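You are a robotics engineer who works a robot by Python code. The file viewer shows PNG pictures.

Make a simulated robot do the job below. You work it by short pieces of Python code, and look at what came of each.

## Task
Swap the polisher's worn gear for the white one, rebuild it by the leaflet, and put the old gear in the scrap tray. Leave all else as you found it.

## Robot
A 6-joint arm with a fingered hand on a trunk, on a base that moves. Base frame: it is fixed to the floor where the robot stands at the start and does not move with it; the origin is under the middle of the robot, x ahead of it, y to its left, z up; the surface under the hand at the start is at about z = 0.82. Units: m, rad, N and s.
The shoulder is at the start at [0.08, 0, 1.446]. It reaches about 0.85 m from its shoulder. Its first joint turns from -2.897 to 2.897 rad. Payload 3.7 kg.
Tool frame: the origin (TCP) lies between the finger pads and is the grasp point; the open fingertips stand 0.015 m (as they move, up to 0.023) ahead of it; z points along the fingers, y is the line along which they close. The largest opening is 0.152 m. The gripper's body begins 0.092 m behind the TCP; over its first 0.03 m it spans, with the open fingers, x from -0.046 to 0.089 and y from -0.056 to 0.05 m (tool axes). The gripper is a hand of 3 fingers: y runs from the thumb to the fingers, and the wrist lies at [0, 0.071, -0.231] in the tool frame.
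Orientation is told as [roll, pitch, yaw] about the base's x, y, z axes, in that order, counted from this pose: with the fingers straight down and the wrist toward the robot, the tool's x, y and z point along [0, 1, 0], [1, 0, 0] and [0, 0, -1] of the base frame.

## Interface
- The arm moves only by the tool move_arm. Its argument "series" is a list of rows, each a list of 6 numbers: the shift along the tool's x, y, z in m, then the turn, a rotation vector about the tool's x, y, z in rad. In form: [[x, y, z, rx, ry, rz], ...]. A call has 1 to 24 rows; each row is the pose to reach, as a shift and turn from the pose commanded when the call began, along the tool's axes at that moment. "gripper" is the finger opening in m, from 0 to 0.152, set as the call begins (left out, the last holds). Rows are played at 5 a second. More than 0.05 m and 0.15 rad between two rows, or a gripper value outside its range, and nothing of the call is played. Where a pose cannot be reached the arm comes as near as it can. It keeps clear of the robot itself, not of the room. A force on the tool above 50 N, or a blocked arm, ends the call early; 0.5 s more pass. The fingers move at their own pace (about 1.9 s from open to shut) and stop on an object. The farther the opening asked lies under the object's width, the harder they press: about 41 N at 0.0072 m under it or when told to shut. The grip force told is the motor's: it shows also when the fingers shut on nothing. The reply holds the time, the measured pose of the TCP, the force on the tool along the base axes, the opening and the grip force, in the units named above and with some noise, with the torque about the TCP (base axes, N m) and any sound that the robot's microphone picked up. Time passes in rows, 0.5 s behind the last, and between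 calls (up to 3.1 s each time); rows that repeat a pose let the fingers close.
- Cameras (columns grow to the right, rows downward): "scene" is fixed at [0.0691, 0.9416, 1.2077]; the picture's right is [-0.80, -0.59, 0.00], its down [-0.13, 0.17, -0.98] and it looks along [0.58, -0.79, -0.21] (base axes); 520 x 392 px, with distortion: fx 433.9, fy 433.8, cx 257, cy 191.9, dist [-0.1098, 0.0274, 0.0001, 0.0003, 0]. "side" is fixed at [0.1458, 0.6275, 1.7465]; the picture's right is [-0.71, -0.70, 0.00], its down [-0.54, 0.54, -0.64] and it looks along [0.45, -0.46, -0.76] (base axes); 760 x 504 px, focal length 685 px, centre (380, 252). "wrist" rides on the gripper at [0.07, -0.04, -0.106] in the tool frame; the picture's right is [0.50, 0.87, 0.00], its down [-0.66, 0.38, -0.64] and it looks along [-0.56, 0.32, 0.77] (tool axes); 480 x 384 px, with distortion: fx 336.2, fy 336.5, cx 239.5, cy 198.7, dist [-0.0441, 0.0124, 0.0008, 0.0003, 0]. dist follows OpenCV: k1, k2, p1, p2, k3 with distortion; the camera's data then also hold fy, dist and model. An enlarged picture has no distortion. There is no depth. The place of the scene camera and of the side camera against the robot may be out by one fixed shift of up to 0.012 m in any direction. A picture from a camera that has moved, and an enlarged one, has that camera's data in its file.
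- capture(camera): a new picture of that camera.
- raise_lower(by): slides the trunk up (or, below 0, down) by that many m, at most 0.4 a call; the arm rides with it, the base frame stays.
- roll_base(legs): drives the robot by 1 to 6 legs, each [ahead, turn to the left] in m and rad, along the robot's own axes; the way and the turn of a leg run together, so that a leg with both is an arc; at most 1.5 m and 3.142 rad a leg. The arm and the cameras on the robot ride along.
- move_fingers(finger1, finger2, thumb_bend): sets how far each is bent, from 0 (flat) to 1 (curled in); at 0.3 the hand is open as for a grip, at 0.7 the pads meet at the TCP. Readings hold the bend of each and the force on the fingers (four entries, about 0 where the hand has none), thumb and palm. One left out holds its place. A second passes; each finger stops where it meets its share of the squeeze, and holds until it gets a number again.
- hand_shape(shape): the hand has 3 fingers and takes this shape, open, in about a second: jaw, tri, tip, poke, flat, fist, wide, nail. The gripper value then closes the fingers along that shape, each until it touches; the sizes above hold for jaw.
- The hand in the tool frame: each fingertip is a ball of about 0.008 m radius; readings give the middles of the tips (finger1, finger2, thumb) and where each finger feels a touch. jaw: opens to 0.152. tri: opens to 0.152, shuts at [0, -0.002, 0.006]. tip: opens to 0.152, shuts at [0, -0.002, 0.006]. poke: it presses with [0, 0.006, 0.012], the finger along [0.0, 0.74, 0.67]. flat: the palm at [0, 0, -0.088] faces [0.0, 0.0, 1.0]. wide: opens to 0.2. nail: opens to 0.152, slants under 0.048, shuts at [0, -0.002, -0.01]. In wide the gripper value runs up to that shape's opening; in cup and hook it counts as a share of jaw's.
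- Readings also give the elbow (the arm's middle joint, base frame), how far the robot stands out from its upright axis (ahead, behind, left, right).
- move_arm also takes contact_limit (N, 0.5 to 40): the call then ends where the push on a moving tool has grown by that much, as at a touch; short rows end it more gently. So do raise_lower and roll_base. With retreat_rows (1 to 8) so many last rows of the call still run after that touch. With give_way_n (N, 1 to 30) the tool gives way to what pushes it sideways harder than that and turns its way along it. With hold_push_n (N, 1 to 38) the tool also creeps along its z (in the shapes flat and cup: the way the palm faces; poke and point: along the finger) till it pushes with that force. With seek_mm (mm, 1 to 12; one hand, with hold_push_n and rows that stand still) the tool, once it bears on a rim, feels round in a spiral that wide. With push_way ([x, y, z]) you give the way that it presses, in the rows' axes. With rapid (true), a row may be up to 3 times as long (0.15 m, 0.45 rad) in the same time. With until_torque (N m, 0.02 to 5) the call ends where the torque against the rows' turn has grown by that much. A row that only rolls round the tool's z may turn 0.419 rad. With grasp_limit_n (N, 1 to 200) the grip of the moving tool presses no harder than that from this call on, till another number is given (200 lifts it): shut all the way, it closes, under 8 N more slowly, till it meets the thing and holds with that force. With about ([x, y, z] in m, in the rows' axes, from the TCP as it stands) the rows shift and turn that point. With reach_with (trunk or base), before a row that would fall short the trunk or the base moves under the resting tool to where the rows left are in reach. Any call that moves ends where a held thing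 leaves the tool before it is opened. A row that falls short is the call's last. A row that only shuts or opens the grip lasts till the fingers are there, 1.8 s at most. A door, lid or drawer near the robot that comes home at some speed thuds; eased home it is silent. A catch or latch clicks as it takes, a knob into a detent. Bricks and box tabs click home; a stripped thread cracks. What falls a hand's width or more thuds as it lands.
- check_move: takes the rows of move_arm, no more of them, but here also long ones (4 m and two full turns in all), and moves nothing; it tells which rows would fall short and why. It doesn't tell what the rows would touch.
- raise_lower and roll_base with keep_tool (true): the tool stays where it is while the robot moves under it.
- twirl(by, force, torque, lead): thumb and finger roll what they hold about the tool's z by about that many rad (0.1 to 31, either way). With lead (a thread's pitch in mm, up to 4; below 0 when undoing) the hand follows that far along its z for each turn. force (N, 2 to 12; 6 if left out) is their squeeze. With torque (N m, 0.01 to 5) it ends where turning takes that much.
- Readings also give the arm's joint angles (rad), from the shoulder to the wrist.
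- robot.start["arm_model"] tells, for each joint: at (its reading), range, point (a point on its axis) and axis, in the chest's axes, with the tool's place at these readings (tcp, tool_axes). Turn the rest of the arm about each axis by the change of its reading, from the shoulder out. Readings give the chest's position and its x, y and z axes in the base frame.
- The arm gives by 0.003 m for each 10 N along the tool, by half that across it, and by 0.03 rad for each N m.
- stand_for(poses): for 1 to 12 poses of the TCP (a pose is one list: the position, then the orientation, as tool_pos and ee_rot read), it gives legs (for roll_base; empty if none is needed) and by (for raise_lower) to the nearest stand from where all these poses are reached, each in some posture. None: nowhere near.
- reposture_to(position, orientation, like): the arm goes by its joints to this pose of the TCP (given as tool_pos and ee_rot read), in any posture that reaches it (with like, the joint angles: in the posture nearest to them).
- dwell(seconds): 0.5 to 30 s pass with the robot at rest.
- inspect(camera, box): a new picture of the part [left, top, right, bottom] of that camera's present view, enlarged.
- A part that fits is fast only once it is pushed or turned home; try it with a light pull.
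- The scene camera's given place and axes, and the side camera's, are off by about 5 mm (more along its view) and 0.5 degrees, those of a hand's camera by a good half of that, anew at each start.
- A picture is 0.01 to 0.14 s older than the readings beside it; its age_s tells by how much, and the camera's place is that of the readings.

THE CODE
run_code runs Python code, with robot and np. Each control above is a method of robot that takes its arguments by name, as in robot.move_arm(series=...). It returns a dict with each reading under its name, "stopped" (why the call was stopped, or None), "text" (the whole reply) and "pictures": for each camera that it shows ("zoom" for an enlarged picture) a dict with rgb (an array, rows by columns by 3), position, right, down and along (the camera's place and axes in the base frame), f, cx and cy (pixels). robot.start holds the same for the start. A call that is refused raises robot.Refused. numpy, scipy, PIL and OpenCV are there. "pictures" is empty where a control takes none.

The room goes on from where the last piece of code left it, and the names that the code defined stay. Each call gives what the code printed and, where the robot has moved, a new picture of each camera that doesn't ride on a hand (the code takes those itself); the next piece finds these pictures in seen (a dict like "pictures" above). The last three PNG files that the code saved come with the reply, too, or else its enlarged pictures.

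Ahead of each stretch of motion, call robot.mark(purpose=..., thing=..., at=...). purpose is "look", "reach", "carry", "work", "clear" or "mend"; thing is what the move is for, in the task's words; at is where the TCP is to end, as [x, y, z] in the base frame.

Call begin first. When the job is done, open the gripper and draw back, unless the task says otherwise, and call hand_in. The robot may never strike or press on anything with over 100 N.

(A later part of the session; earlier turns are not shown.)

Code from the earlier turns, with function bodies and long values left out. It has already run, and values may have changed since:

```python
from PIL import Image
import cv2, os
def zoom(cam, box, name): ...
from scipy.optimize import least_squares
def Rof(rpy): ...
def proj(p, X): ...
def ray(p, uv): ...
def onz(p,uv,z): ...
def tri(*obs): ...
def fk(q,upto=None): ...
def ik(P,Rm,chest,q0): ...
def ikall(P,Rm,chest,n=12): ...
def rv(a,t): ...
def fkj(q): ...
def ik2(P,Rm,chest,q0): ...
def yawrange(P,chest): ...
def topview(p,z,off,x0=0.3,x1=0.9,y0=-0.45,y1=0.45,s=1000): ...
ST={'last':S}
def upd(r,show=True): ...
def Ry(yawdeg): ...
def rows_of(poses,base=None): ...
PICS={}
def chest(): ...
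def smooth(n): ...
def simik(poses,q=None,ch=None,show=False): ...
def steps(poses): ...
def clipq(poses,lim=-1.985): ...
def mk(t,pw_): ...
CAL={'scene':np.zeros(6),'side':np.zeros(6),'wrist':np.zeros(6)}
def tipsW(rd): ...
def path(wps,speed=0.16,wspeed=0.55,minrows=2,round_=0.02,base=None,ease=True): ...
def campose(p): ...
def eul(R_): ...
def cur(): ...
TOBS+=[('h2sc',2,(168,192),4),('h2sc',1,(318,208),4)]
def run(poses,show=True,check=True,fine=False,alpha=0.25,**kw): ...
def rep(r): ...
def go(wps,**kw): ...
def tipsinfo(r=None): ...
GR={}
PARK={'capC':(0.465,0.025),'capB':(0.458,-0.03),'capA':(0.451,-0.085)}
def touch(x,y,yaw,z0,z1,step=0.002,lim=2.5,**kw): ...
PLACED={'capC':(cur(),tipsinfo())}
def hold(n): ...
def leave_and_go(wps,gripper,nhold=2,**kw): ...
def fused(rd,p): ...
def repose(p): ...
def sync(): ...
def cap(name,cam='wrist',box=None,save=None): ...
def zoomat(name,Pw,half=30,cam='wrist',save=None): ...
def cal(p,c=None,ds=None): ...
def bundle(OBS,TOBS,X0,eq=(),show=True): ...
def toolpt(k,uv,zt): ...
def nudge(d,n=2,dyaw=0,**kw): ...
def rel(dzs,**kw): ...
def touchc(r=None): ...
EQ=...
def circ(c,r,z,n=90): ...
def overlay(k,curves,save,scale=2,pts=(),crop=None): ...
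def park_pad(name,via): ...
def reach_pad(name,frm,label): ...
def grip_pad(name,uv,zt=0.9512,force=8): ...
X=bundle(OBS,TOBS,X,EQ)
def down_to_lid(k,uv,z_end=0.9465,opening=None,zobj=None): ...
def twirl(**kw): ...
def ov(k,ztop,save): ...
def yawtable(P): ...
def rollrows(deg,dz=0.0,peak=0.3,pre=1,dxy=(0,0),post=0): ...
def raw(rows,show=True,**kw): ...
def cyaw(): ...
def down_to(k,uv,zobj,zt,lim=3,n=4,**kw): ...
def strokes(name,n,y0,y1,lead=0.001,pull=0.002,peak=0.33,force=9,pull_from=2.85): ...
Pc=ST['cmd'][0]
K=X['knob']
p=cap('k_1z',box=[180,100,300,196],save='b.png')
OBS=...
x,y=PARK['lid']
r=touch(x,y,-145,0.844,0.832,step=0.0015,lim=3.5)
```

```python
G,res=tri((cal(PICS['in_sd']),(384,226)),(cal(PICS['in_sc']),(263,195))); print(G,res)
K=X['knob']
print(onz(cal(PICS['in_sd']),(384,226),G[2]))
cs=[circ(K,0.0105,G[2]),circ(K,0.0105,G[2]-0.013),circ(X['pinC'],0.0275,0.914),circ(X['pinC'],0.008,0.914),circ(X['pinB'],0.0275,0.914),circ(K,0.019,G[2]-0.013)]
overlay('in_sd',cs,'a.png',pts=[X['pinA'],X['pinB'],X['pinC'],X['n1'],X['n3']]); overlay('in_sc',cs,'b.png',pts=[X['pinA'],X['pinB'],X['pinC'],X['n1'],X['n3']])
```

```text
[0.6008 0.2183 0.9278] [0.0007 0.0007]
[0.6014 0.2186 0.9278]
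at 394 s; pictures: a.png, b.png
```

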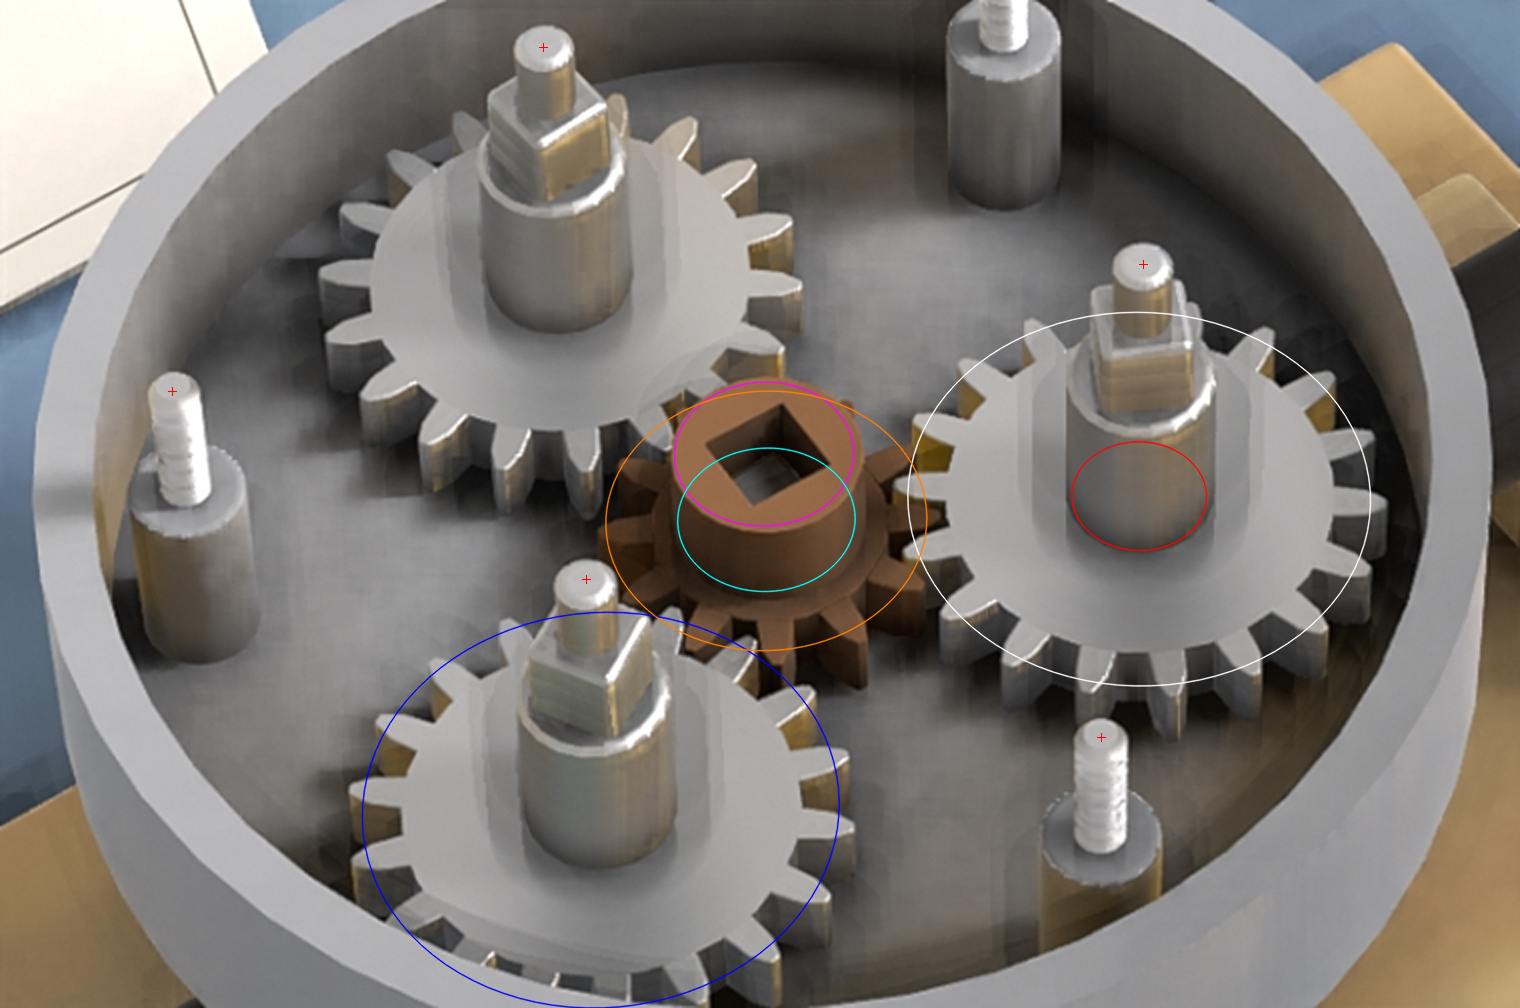

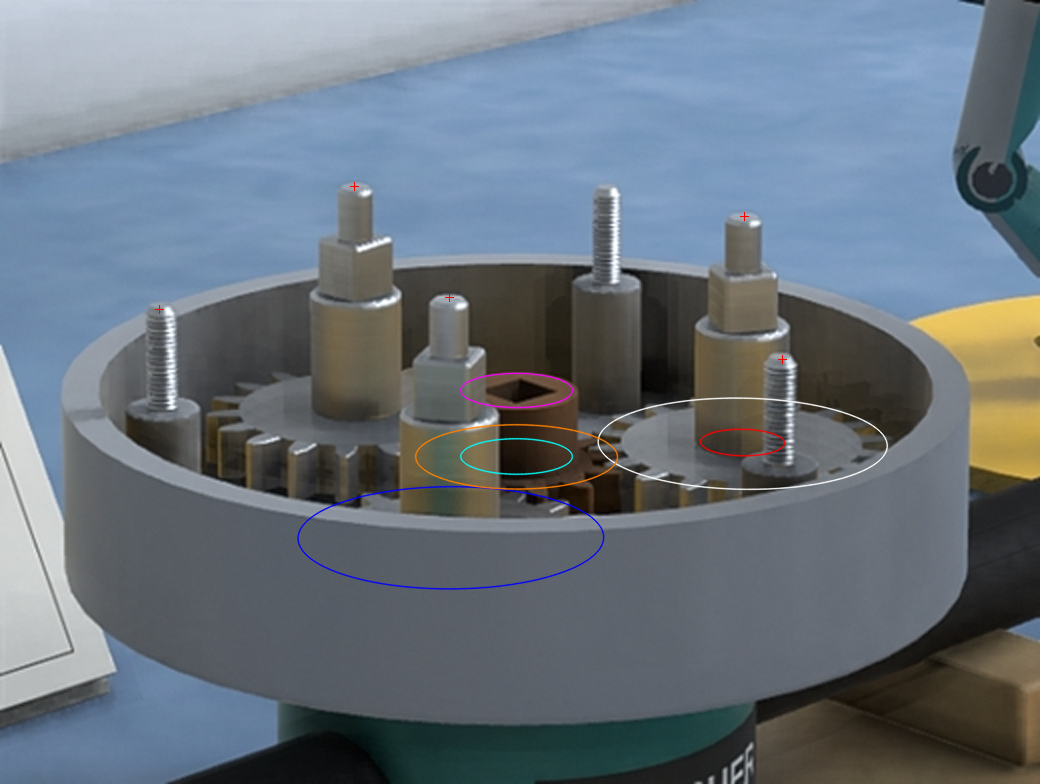

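```python
robot.mark(purpose='reach',thing='worn gear',at=[K[0],K[1],0.93])
Pc,Rc=ST['cmd']
ps=path([((x,y,0.90),-145),((0.62,0.03,0.995),-135),((K[0],K[1],0.995),-129.5),((K[0],K[1],0.952),-129.5)],base=ST['cmd'],round_=[0.03,0.06,0.02],speed=0.18)
r=run([(Pc-[0,0,0.001],Rc)]*2+ps,gripper=0.031)
cap('g_1',save='a.png'); p=cap('g_1z',box=[170,90,310,202],save='b.png'); print(proj(cal(p),np.r_[K[:2],0.928]))
zoomat('lid_sd',(x,y,0.825),60,'side',save='c.png')
```

```text
t 398.5 pos [0.6001 0.2197 0.9536] rot [   0.1    0.2 -129.9] F [-0.4, -0.7, 0.9] T [0.01, 0.02, 0.0] w 0.0313 gf 0.0 ff [0.0, 0.0, 0.0] h 1.4466
[245.6421 186.452 ]
at 399 s; pictures: scene, side, a.png, b.png, c.png
```

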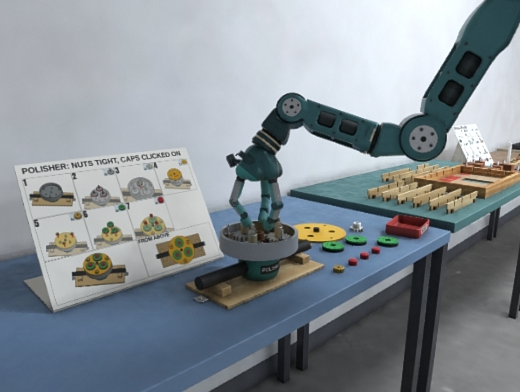

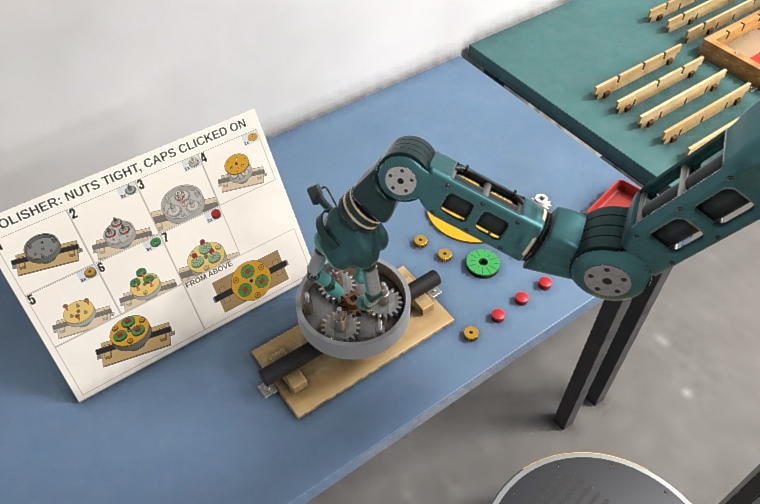

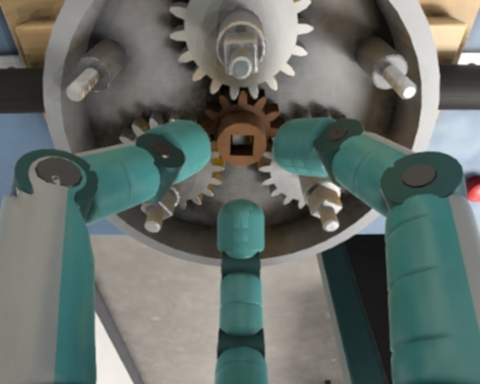

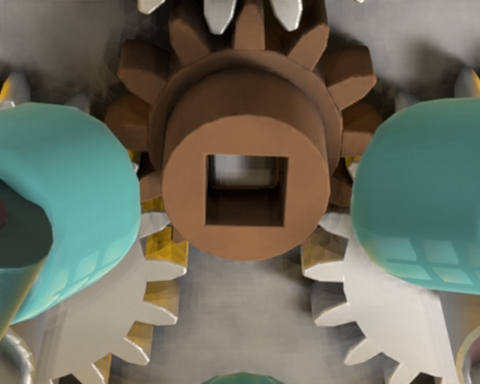

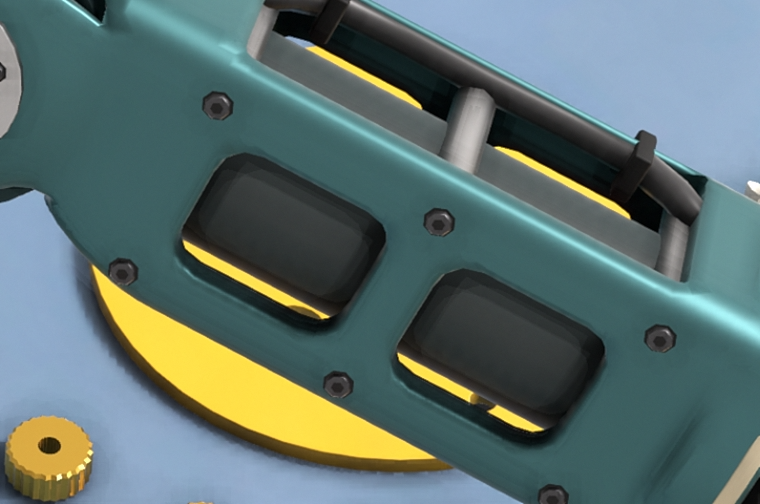

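```python
def sq(k,uvs,z):
    Pw=np.array([onz(cal(PICS[k]),uv,z) for uv in uvs]); c=Pw.mean(0); d=Pw-c
    ang=np.angle(np.mean(np.exp(4j*np.arctan2(d[:,1],d[:,0]))))/4
    side=np.mean(np.hypot(d[:,0],d[:,1]))*np.sqrt(2)
    return c,(np.degrees(ang)+45+45)%90-45,side   # angle of the flats' normal
print(sq('g_1z',[(206,154),(288.5,156),(284.5,226),(205.5,224.5)],0.928))
print(sq('w0gear',[(211,234.5),(266,255),(240,287),(185,265.5)],0.8455),sq('w1gear',[(171,186),(259,217),(237,270),(151,238)],0.8455))
r=down_to('g_1z',(246,190.7),0.928,0.9297,n=6)
assert not r['stopped']
r=run(hold(3),gripper=0.0,grasp_limit_n=12)
print(tipsinfo(),touchc()); GR['gear']=dict(pose=cur(),cmd=ST['cmd'],tips=tipsinfo(),touch=ST['last'].get('touch'))
cap('g_2z',box=[160,100,320,228],save='a.png')
robot.mark(purpose='carry',thing='worn gear',at=[0.441,-0.315,0.852])
r=rel((0.002,0.005,0.009,0.014,0.02,0.028,0.037,0.046),contact_limit=8)
print(tipsinfo(),touchc()); cap('g_3',save='b.png'); cap('g_3z',box=[170,50,310,162],save='c.png')
```

```text
(array([0.6011, 0.2191, 0.928 ]), np.float64(-11.153235126887182), np.float64(0.010813281123135676))
(array([ 0.5684, -0.2307,  0.8455]), np.float64(-1.6869715469480866), np.float64(0.010485807727759658)) (array([ 0.5679, -0.2316,  0.8455]), np.float64(-0.6964122407462696), np.float64(0.010879740625529913))
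[ 0.001  -0.0005 -0.0239]
t 400.1 pos [0.6018 0.2183 0.9295] rot [   0.1    0.2 -129.3] F [0.0, -0.4, 0.0] T [0.02, 0.03, -0.01] w 0.0313 gf 0.0 ff [0.1, 0.0, 0.0] h 1.4466
t 401.3 pos [0.6019 0.2185 0.9299] rot [   0.1    0.2 -129.3] F [0.1, 0.6, 1.0] T [0.03, 0.01, -0.01] w 0.0211 gf 8.6 ff [6.2, 8.0, 0.0] h 1.4466
    ['mean force: [-0.03, 0.34, -0.1]', 'touch: [[0.0104, 0.0043, 0.005], [-0.0106, 0.0045, 0.0061], [0.0011, -0.0121, 0.0054]]']
(array([ 0.0013, -0.0007]), np.float64(0.0173), array([0.0051, 0.0068, 0.0064]), array([0.6033, 0.2182, 0.9238])) (array([-0.0001, -0.0006]), np.float64(0.0116), array([0.005 , 0.0061, 0.0054]))
t 403.9 pos [0.6025 0.2184 0.9769] rot [   0.2    0.3 -129.3] F [0.3, -0.4, 0.7] T [-0.03, -0.02, 0.0] w 0.0209 gf 8.3 ff [6.3, 7.6, 0.0] h 1.4466
    ['touch: [[0.0102, 0.0048, 0.0058], [-0.0099, 0.0046, 0.0054], [0.0009, -0.0123, 0.0053]]']
(array([ 0.0013, -0.0007]), np.float64(0.0173), array([0.0051, 0.0068, 0.0064]), array([0.604 , 0.2181, 0.9708])) (array([ 0.0002, -0.0008]), np.float64(0.0115), array([0.0058, 0.0054, 0.0053]))
at 404 s; pictures: scene, side, a.png, b.png, c.png
```

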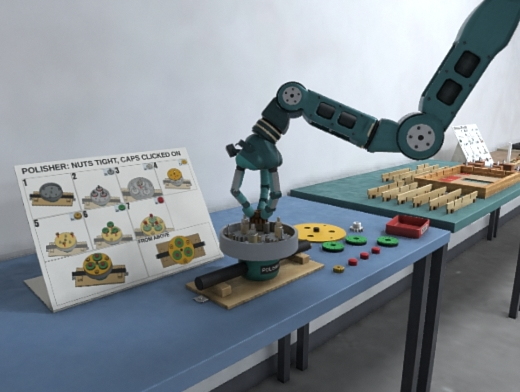

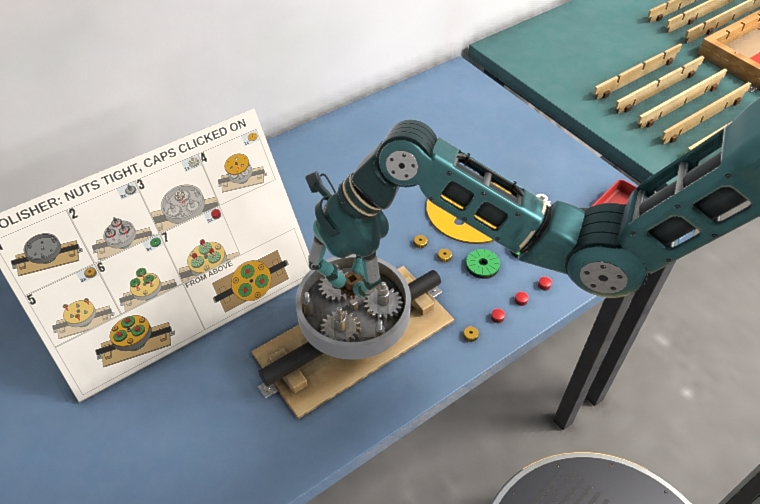

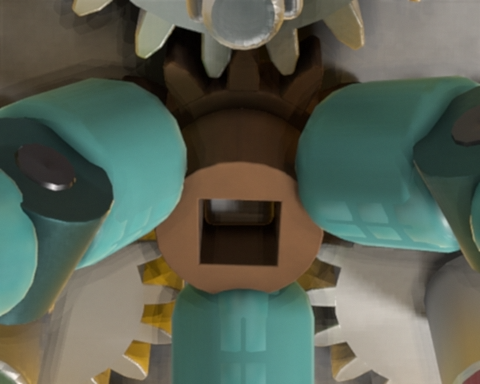

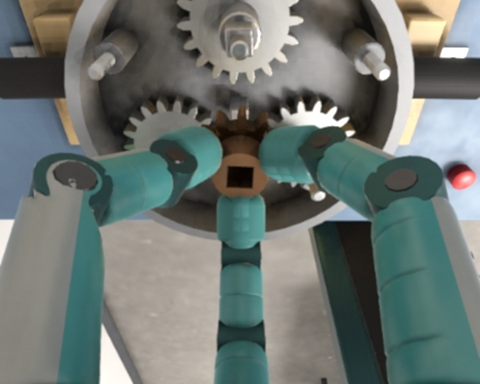

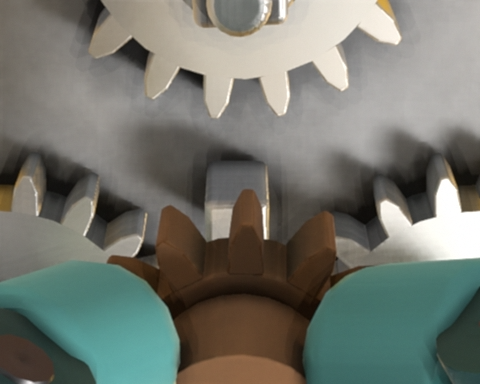

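```python
Pc=ST['cmd'][0]; x,y=0.441,-0.315
r=go([(Pc+[0,0,0.03],-129.3),((0.54,-0.05,1.0),-142),((x+0.01,y+0.02,0.93),-165),((x,y,0.895),-165),((x,y,0.858),-165)],round_=[0.02,0.08,0.03,0.015],speed=0.19)
assert '-' not in r['touch']
r=touch(x,y,-165,0.856,0.842,step=0.0015)
cap('tr_1',save='a.png')
zoomat('in2_sd',np.r_[K[:2],0.914],45,'side',save='b.png'); zoomat('wg_sd',(0.568,-0.231,0.83),30,'side',save='c.png')
```

```text
t 408.8 pos [ 0.4399 -0.3148  0.8554] rot [  -0.2    0.1 -165.1] F [1.5, -0.1, 0.5] T [0.0, 0.01, -0.01] w 0.0202 gf 7.8 ff [6.1, 7.1, 0.1] h 1.4466
    ['touch: [[0.0112, 0.0051, 0.0056], [-0.0089, 0.0053, 0.0056], [0.0015, -0.0113, 0.0052]]']
t 410.5 pos [ 0.4403 -0.3145  0.8513] rot [  -0.2    0.1 -165.1] F [-0.2, -0.1, -0.3] T [-0.02, 0.03, 0.01] w 0.0201 gf 10.3 ff [7.9, 8.3, 0.0] h 1.4466
    ['touch: [[0.0109, 0.0052, 0.0062], [-0.0084, 0.0053, 0.0051], [0.001, -0.0119, 0.006]]', "stopped in row 6: the force on the tool changed by as much as was asked; the commanded pose now lies on the row's line, as far along as the tool got"]
at 410 s; pictures: scene, side, a.png, b.png, c.png
```

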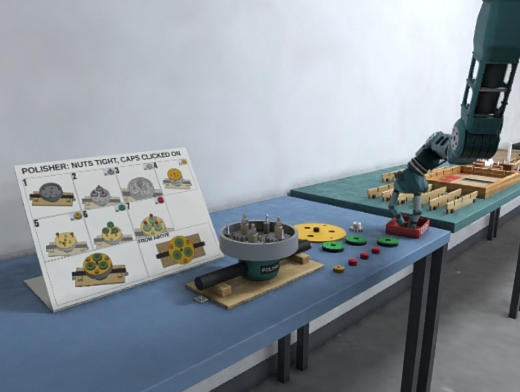

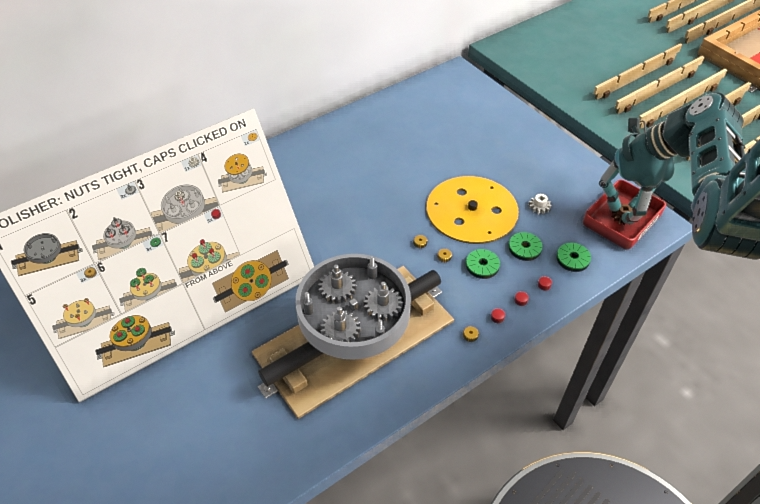

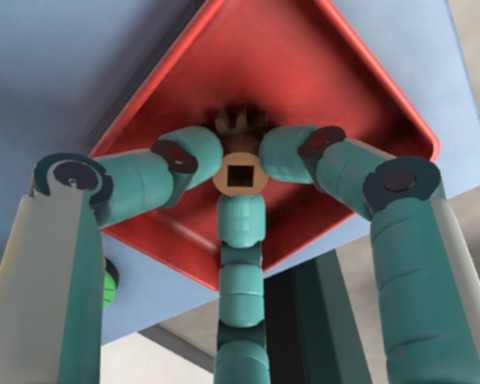

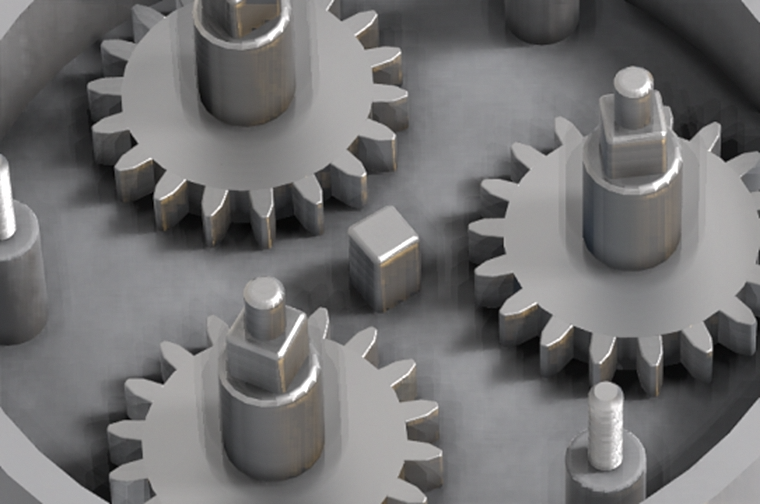

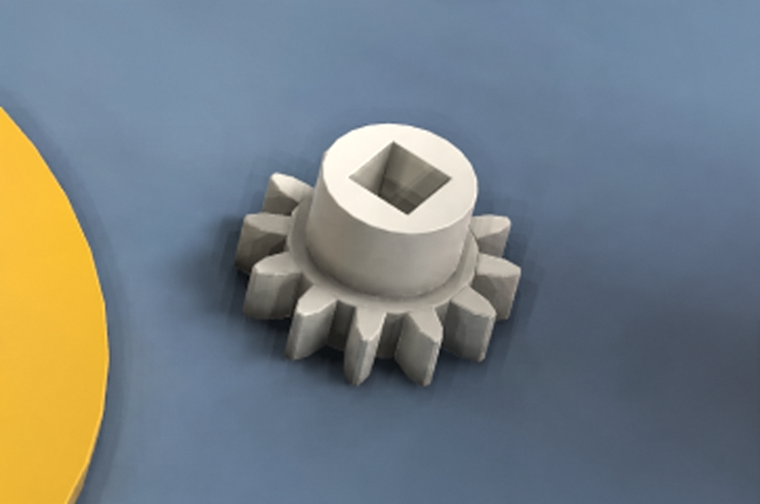

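```python
d=ray(cal(PICS['in2_sd']),(384,233.5)); p=cal(PICS['in2_sd']); tt=np.dot((K-p['position'])[:2],d[:2])/np.dot(d[:2],d[:2]); print('shaft top',p['position']+tt*d)
print(sq('in2_sd',[(388,204),(421,238),(381,264),(347,229)],0.917))
c,a,s=sq('wg_sd',[(393.5,141.5),(452,177.5),(408.5,216),(349.5,178)],0.8455); print(c,a,s)
for z in (0.830,0.8315):
    T=np.array([onz(cal(PICS['wg_sd']),uv,z) for uv in [(274,176),(246,218),(254,268),(298,310),(362,333),(437,340),(493,316),(521,270),(510,221)]])-c
    print(z,np.hypot(T[:,0],T[:,1]).round(4),((np.degrees(np.arctan2(T[:,1],T[:,0]))-a+15)%30-15).round(1))
def gear_teeth(c,phase,n,r,z,r0):
    out=[]
    for i in range(n):
        a=np.radians(phase+360*i/n); w=np.pi/n
        for rr,da in ((r0,-0.62*w),(r,-0.2*w),(r,0.2*w),(r0,0.62*w)): out.append([c[0]+rr*np.cos(a+da),c[1]+rr*np.sin(a+da),z])
    return np.array(out+out[:1])
overlay('in2_sd',[gear_teeth(K,-9.6,12,0.0205,0.914,0.0135)],'a.png')
cap('lidtop_sd','side',box=[420,165,540,250],save='b.png')
```

```text
shaft top [0.6016 0.2189 0.9194]
(array([0.6029, 0.2177, 0.917 ]), np.float64(-6.2384743452954865), np.float64(0.009437753001913433))
[ 0.568  -0.231   0.8455] -0.033348954581640555 0.010857759702153762
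0.83 [0.021  0.0204 0.0198 0.0187 0.0177 0.019  0.0196 0.0206 0.0213] [-4.2 -5.  -5.  -4.6 -3.   1.7  2.8  4.8  3. ]
0.8315 [0.0202 0.0204 0.0206 0.02   0.0192 0.0202 0.0203 0.0204 0.0204] [-0.4 -0.6 -1.2 -2.3 -3.1 -0.9 -1.3  0.5 -0.5]
at 410 s; pictures: a.png, b.png
```

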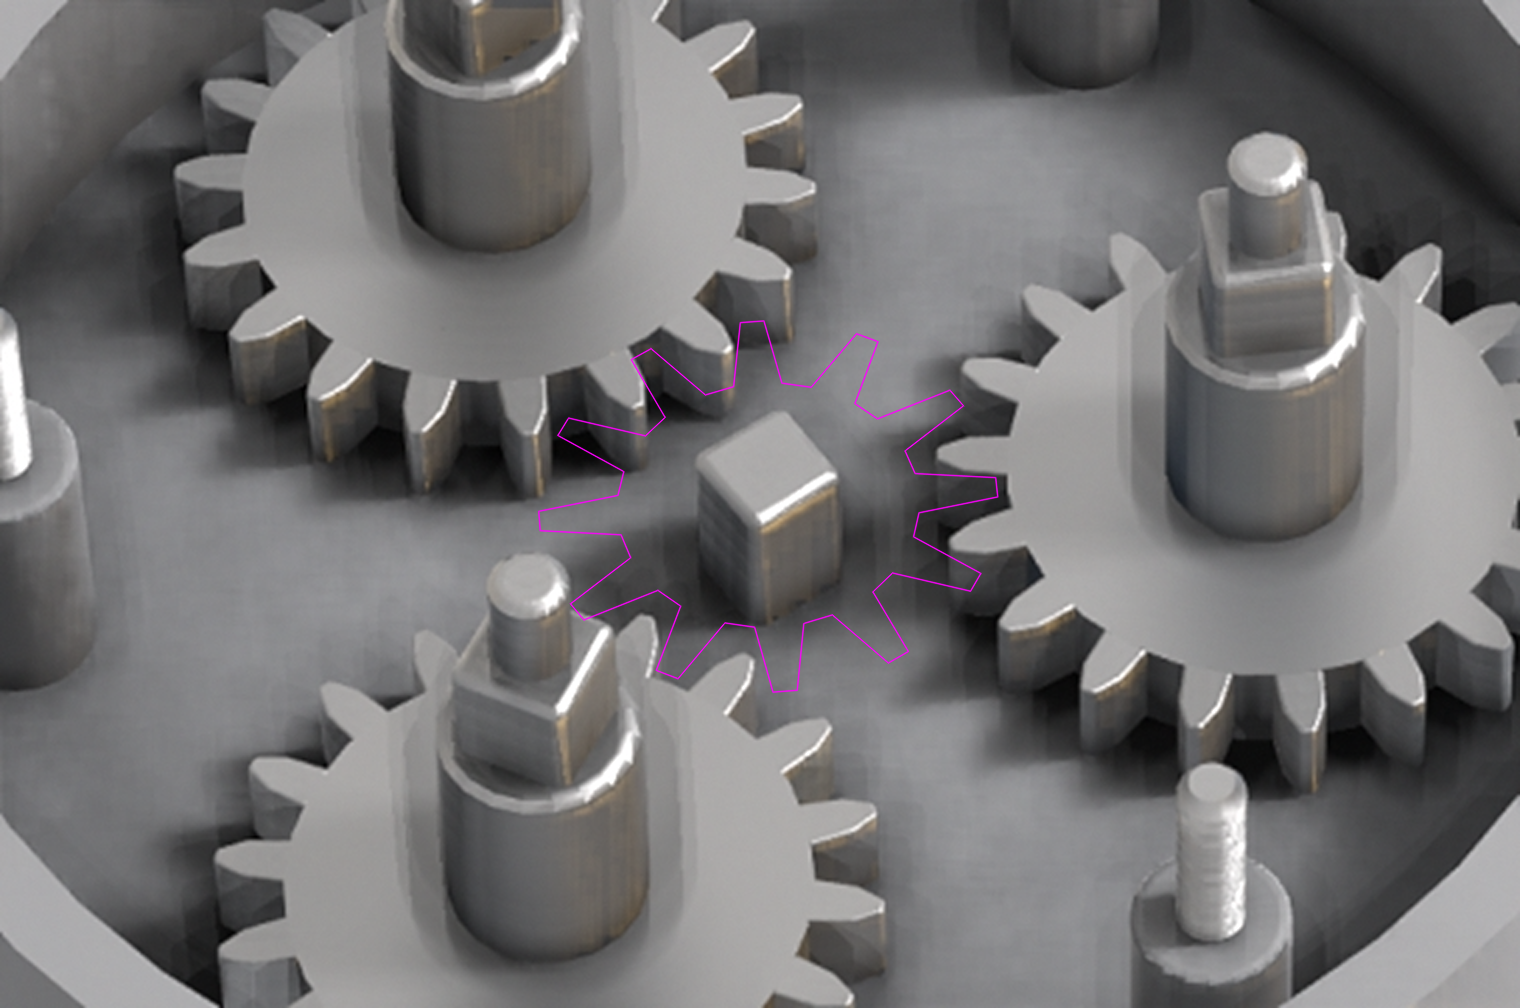

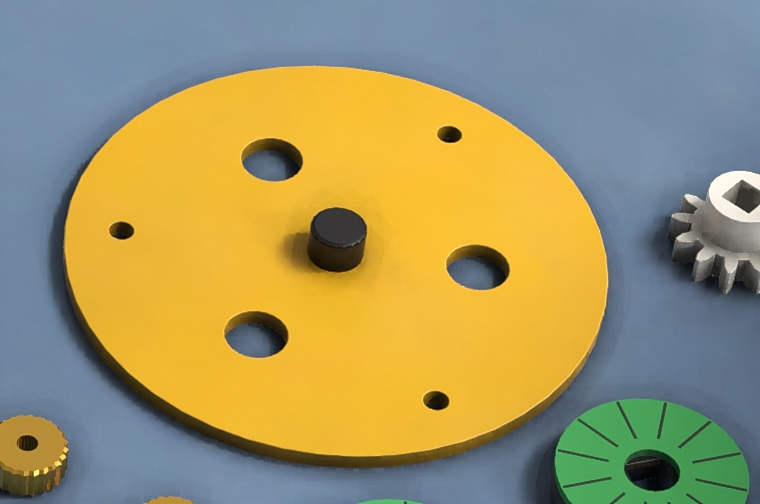

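```python
W=X['gtop']
robot.mark(purpose='reach',thing='white gear',at=[W[0],W[1],0.847])
r=leave_and_go([((x,y,0.895),-163),((W[0],W[1],0.895),-124),((W[0],W[1],0.866),-122)],0.031,round_=[0.02,0.02],speed=0.15)
cap('wg_1',save='a.png'); p=cap('wg_1z',box=[180,100,300,196],save='b.png'); print(proj(cal(p),W))
zoomat('tr_sd',(0.441,-0.315,0.84),50,'scene',save='c.png')
```

```text
t 414.6 pos [ 0.5678 -0.2297  0.8651] rot [  -0.1    0.  -122. ] F [0.6, 0.1, 0.9] T [-0.03, 0.0, 0.01] w 0.0311 gf 0.0 ff [0.1, 0.1, 0.0] h 1.4466
[252.552  216.4049]
at 415 s; pictures: scene, side, a.png, b.png, c.png
```

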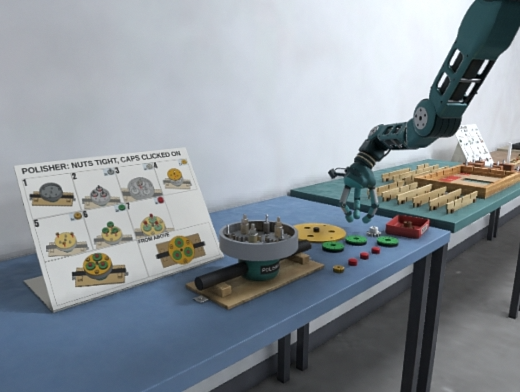

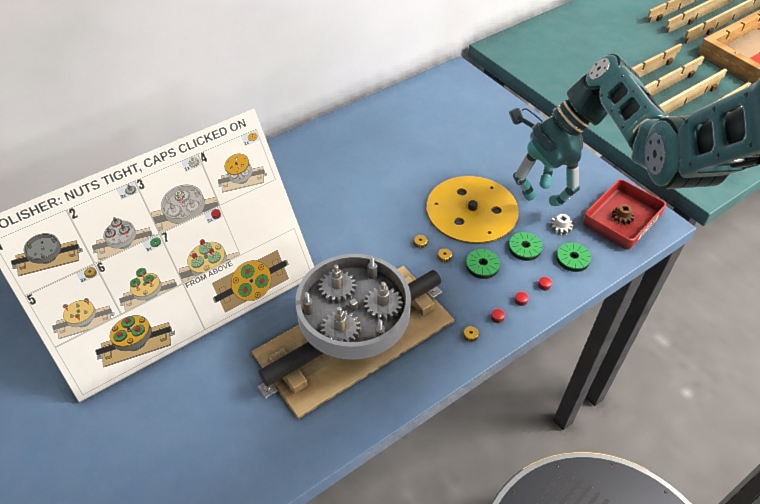

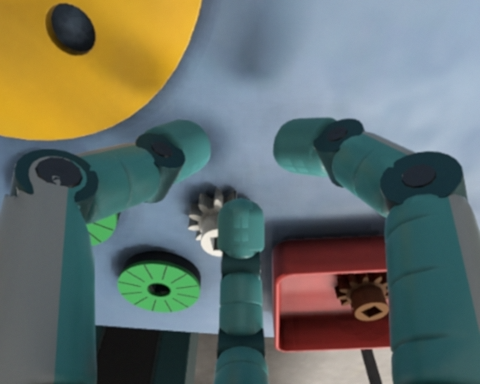

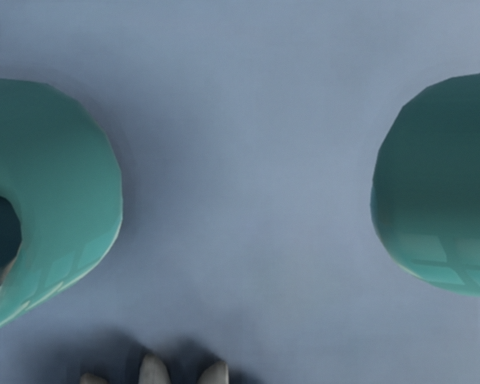

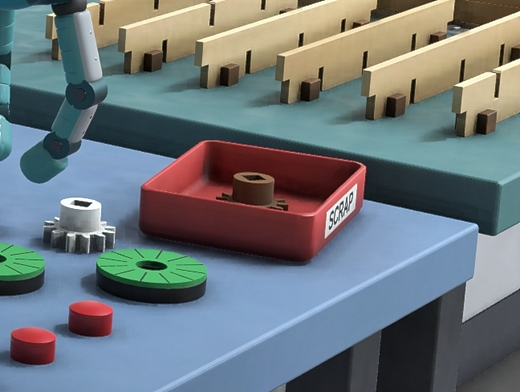

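```python
print(ST['last']['text'])
zoomat('wg2_sd',(0.512,-0.225,0.83),30,'side',save='a.png'); zoomat('wg2_sc',(0.512,-0.225,0.835),20,'scene',save='b.png')
zoomat('all_sd',(0.54,-0.12,0.83),140,'side',save='c.png')
```

```text
clock: 414.6
tool_pos: [0.5687, -0.2291, 0.8648]
ee_rot: [0.0, 0.002, -2.129]
contact_force: [0.6, 0.1, 0.9]
wrist_torque: [-0.03, 0.0, 0.01]
grip_width: 0.0311
gripper_force: 0.0
shape: tip
bend: [0.62, 0.62, 0.62]
finger forces: [0.1, 0.1, 0.0, 0.0, 0.1, 0.0]
fingertips: [[0.0206, 0.012, 0.0066], [-0.02, 0.012, 0.0054], [0.0002, -0.0228, 0.006]]
joint angles: [0.693, 0.52, 0.0, 0.909, 0.693, -1.548, 1.379]
elbow: [0.3332, -0.1291, 1.1684]
joints allow a turn about the tool's z of: [1.396, -0.698]
trunk travel left (down, up): [-0.807, 0.033]
robot x, y, heading: [0.0984, -0.0009, 0.001]
stands out: [0.577, 0.268, 0.304, 0.352]
chest position: [0.1005, -0.0006, 1.4466]
chest axes: [[1.0, 0.0, 0.0], [0.0, 1.0, 0.0], [0.0, 0.0, 1.0]]
at 415 s; pictures: a.png, b.png, c.png
```

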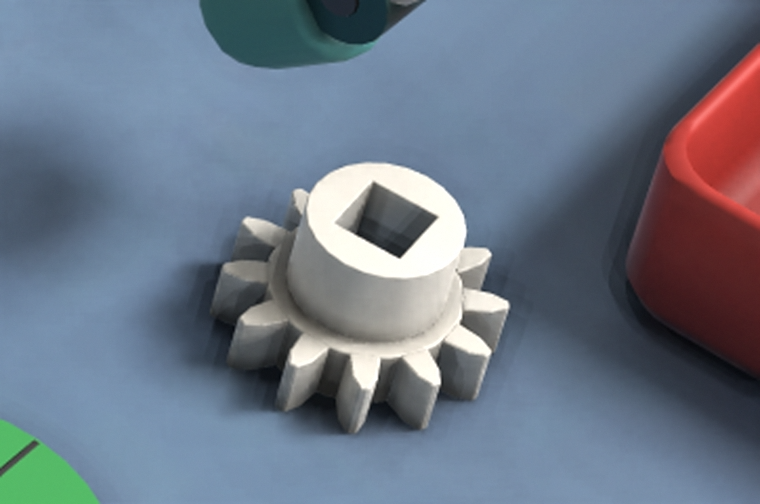

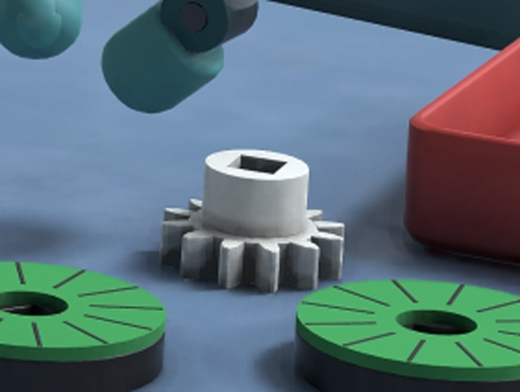

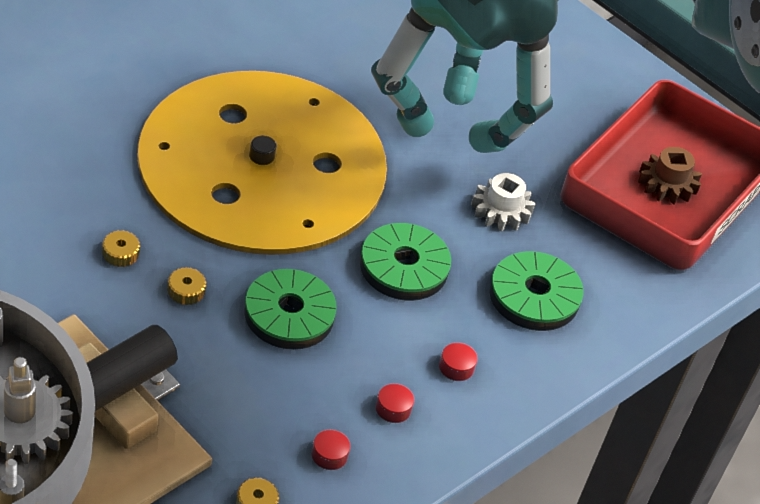

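```python
c,a,s=sq('wg2_sd',[(373.5,181),(439,218),(401,259),(335,222)],0.8455); print(c,a,s)
print(tri((cal(PICS['wg2_sd']),(387,220)),(cal(PICS['wg2_sc']),(256,164))))
WY=-129.5+(a+9.6); print(WY, yawrange((c[0],c[1],0.847),chest()),yawrange((c[0],c[1],0.88),chest()))
```

```text
[ 0.509  -0.2168  0.8455] 3.924871145039816 0.01082144559399976
(array([ 0.5092, -0.2168,  0.8454]), array([0.0002, 0.0002]))
-115.97512885496019 [[-200, 0]] [[-200, -95]]
at 415 s; pictures: none, as the robot has not moved
```

```python
W=np.array([0.5091,-0.2168,0.8455])
robot.mark(purpose='mend',thing='white gear',at=[W[0],W[1],0.847])
Pc=ST['cmd'][0]
r=go([(Pc+[-0.012,0.003,0.013],-121),((W[0],W[1],0.878),-116),((W[0],W[1],0.863),-116)],round_=[0.01,0.01],speed=0.1)
cap('wg_2',save='a.png'); p=cap('wg_2z',box=[180,100,300,196],save='b.png'); print(proj(cal(p),W))
```

```text
t 415.9 pos [ 0.5085 -0.2175  0.8634] rot [   0.2   -0.1 -116.2] F [0.4, -0.1, 0.1] T [0.02, 0.01, 0.01] w 0.0311 gf 0.1 ff [0.1, 0.0, 0.0] h 1.4466
[237.0664 221.0709]
at 416 s; pictures: scene, side, a.png, b.png
```

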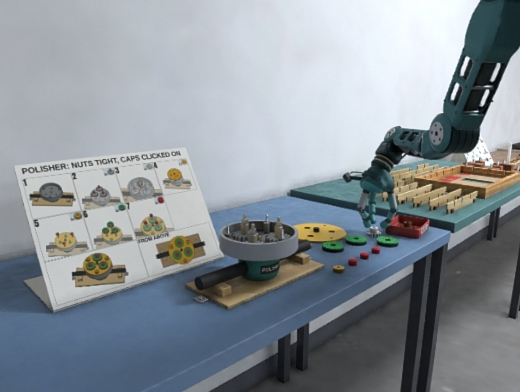

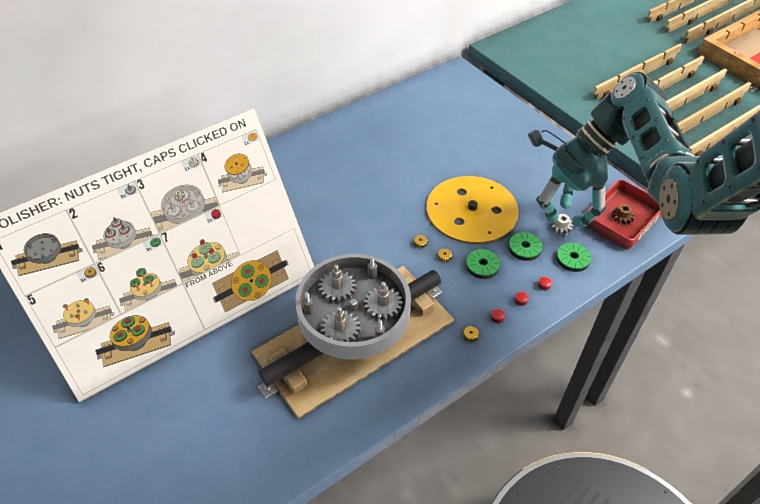

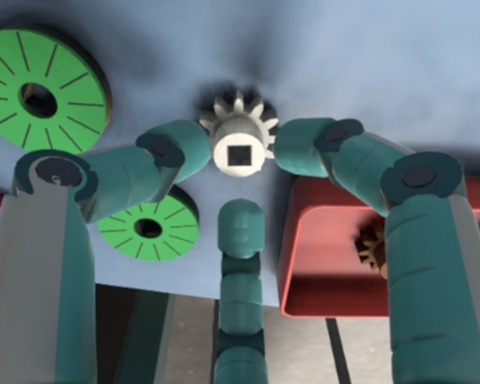

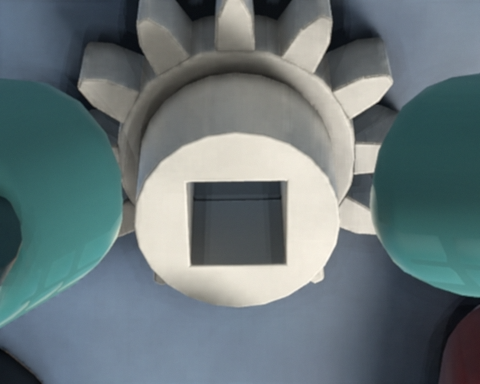

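```python
print(sq('wg_2z',[(186.5,181.5),(288,180),(287,264.5),(190,266)],0.8455))
robot.mark(purpose='reach',thing='white gear',at=[W[0],W[1],0.847])
r=down_to('wg_2z',(238,223.5),0.8455,0.8472,n=5)
assert not r['stopped']
r=run(hold(3),gripper=0.0,grasp_limit_n=12)
print(tipsinfo(),touchc()); GR['wgear']=dict(pose=cur(),cmd=ST['cmd'],tips=tipsinfo(),touch=ST['last'].get('touch'))
cap('wg_3z',box=[160,100,320,228],save='a.png')
```

```text
(array([ 0.5087, -0.2169,  0.8455]), np.float64(4.6030790634581535), np.float64(0.010983913502472712))
[ 0.0003  0.0006 -0.0162]
t 417.3 pos [ 0.5094 -0.2165  0.8465] rot [   0.3   -0.1 -116.3] F [-0.6, -0.8, -0.4] T [0.02, 0.02, -0.05] w 0.0311 gf 0.1 ff [0.0, 0.0, 0.1] h 1.4466
t 418.9 pos [ 0.5093 -0.2165  0.8465] rot [   0.3   -0.1 -116.3] F [0.6, -1.1, -0.2] T [-0.01, 0.0, 0.0] w 0.0205 gf 7.6 ff [7.6, 7.2, 0.0] h 1.4466
    ['mean force: [0.04, -0.09, 0.25]', 'touch: [[0.0108, 0.0054, 0.0064], [-0.0088, 0.0046, 0.0057], [-0.0003, -0.0122, 0.0065]]']
(array([ 0.0012, -0.0008]), np.float64(0.0171), array([0.0053, 0.0055, 0.0061]), array([ 0.5108, -0.2163,  0.8409])) (array([ 0.0012, -0.0009]), np.float64(0.0114), array([0.0064, 0.0057, 0.0065]))
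at 419 s; pictures: scene, side, a.png
```

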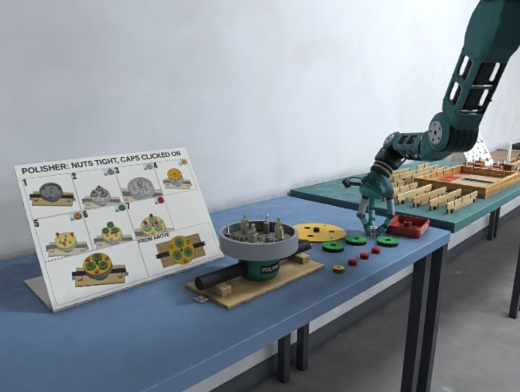

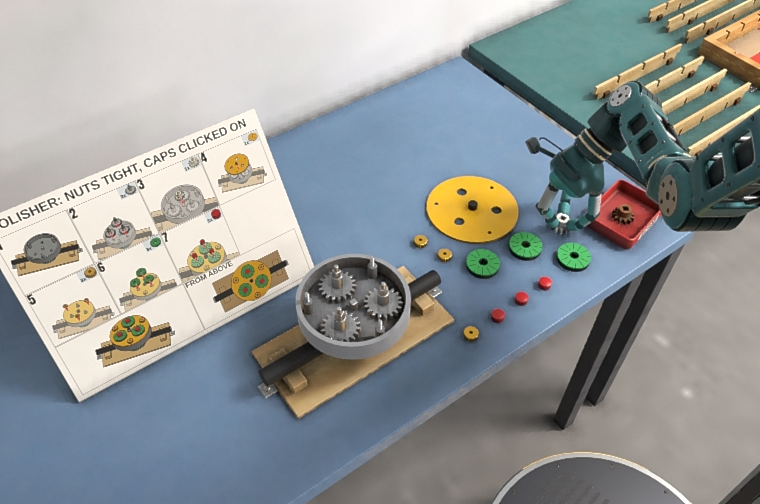

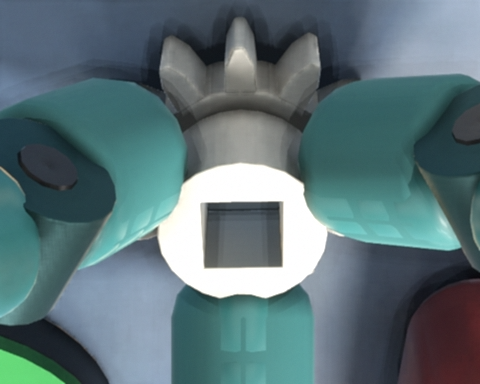

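```python
robot.mark(purpose='carry',thing='white gear',at=[K[0],K[1],0.93])
Pc=ST['cmd'][0]
r=go([((Pc[0],Pc[1],0.89),-118),((0.57,0.0,1.003),-128),((K[0],K[1],1.005),-130.2),((K[0],K[1],0.951),-130.2)],round_=[0.025,0.07,0.02],speed=0.16)
print(touchc())
cap('wi_1',save='a.png'); p=cap('wi_1z',box=[160,100,320,228],save='b.png'); cap('wi_1y',box=[200,80,280,144],save='c.png')
```

```text
t 423.8 pos [0.6013 0.219  0.9508] rot [  -0.3    0.1 -130. ] F [0.5, -0.9, 0.4] T [0.01, 0.0, 0.02] w 0.0201 gf 8.1 ff [6.9, 6.0, 0.1] h 1.4466
    ['touch: [[0.0115, 0.0048, 0.0054], [-0.0084, 0.0043, 0.0055], [0.0014, -0.0118, 0.0062]]']
(array([ 0.0017, -0.0006]), np.float64(0.0112), array([0.0054, 0.0055, 0.0062]))
at 424 s; pictures: scene, side, a.png, b.png, c.png
```

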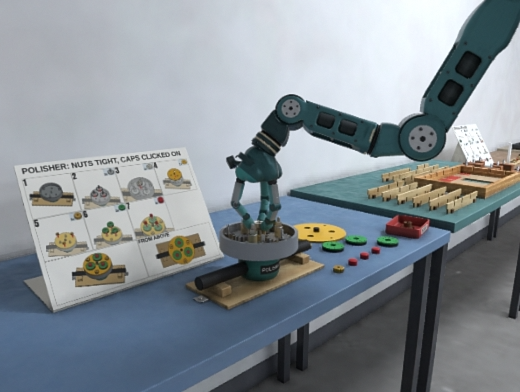

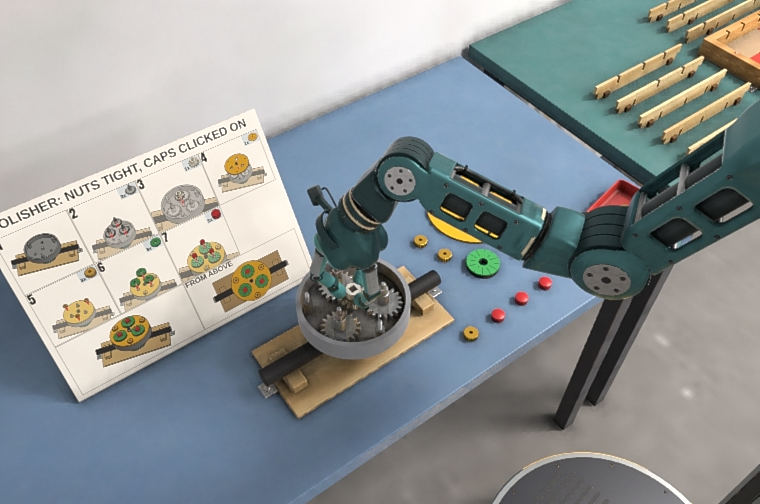

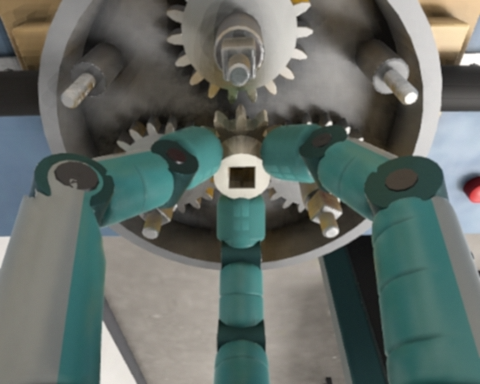

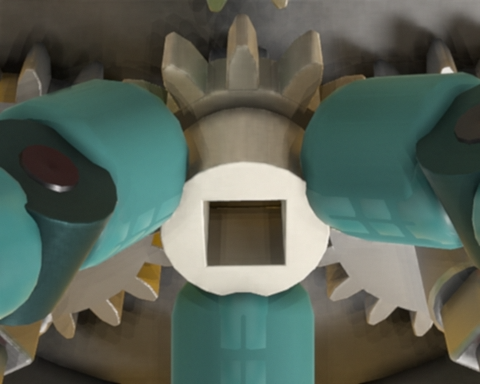

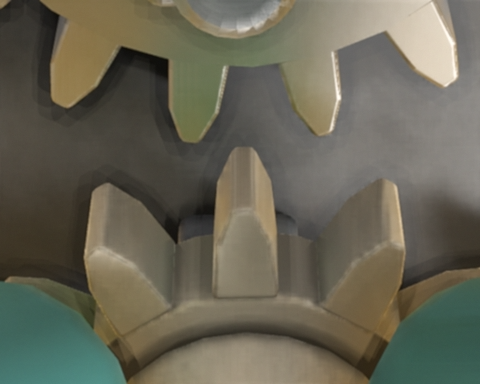

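```python
def montage(names,save,cols=3,size=(320,256)):
    ims=[np.array(Image.fromarray(PICS[k]['rgb']).resize(size,Image.BICUBIC)) for k in names]
    while len(ims)%cols: ims.append(np.zeros_like(ims[0]))
    Image.fromarray(np.vstack([np.hstack(ims[i:i+cols]) for i in range(0,len(ims),cols)])).save(save)
def landmarks(tag,names,save='a.png',half=40):
    ims=[]
    for n in names:
        p=zoomat(tag+n,X[n],half); uv=proj(cal(p),X[n]); u0,v0=int(round(uv[0]))-80,int(round(uv[1]))-80
        big=np.pad(p['rgb'],((200,200),(200,200),(0,0)))[v0+200:v0+360,u0+200:u0+360]
        im=cv2.resize(np.ascontiguousarray(big),None,fx=2,fy=2,interpolation=cv2.INTER_CUBIC)
        cv2.putText(im,n,(4,14),0,0.5,(255,0,0)); p['crop']=(u0,v0)
        ims.append(im); print(n,'pred in tile',((uv-[u0,v0]+0.5)*2-0.5).round(1))
    while len(ims)%3: ims.append(np.zeros_like(ims[0]))
    Image.fromarray(np.vstack([np.hstack(ims[i:i+3]) for i in range(0,len(ims),3)])).save(save)
def tile2uv(tag,names,n,xy):
    i=names.index(n); x=xy[0]-320*(i%3); y=xy[1]-320*(i//3); u0,v0=PICS[tag+n]['crop']
    return ((x+0.5)/2-0.5+u0,(y+0.5)/2-0.5+v0)
def pnp(obs):
    def f(d): return np.concatenate([(proj(cal(PICS[k],ds=d),X[n])-np.array(uv))/PICS[k]['f']*np.linalg.norm(X[n]-PICS[k]['position'])/0.00025 for k,n,uv in obs]+[d/0.001])
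    s=least_squares(f,np.zeros(3),x_scale=0.001); print('ds',(s.x*1000).round(2),'res mm',(s.fun[:-3]*0.25).round(2)); return s.x
X=bundle(OBS,TOBS,X,EQ,show=False); K=X['knob']; print(K,CAL['wrist'])
LM=['n1','n2','pinA','pinB','pinC']
landmarks('wi1',LM)
zoomat('wi_1sd',np.r_[K[:2],0.94],25,'side',save='b.png')
```

```text
[0.6018 0.2191 0.9472] [-0.0011  0.001  -0.0013  0.0017  0.0012 -0.0009]
n1 pred in tile [160.7 160.1]
n2 pred in tile [159.9 160.4]
pinA pred in tile [160.4 160.3]
pinB pred in tile [161.3 161.2]
pinC pred in tile [159.7 160.3]
at 424 s; pictures: a.png, b.png
```

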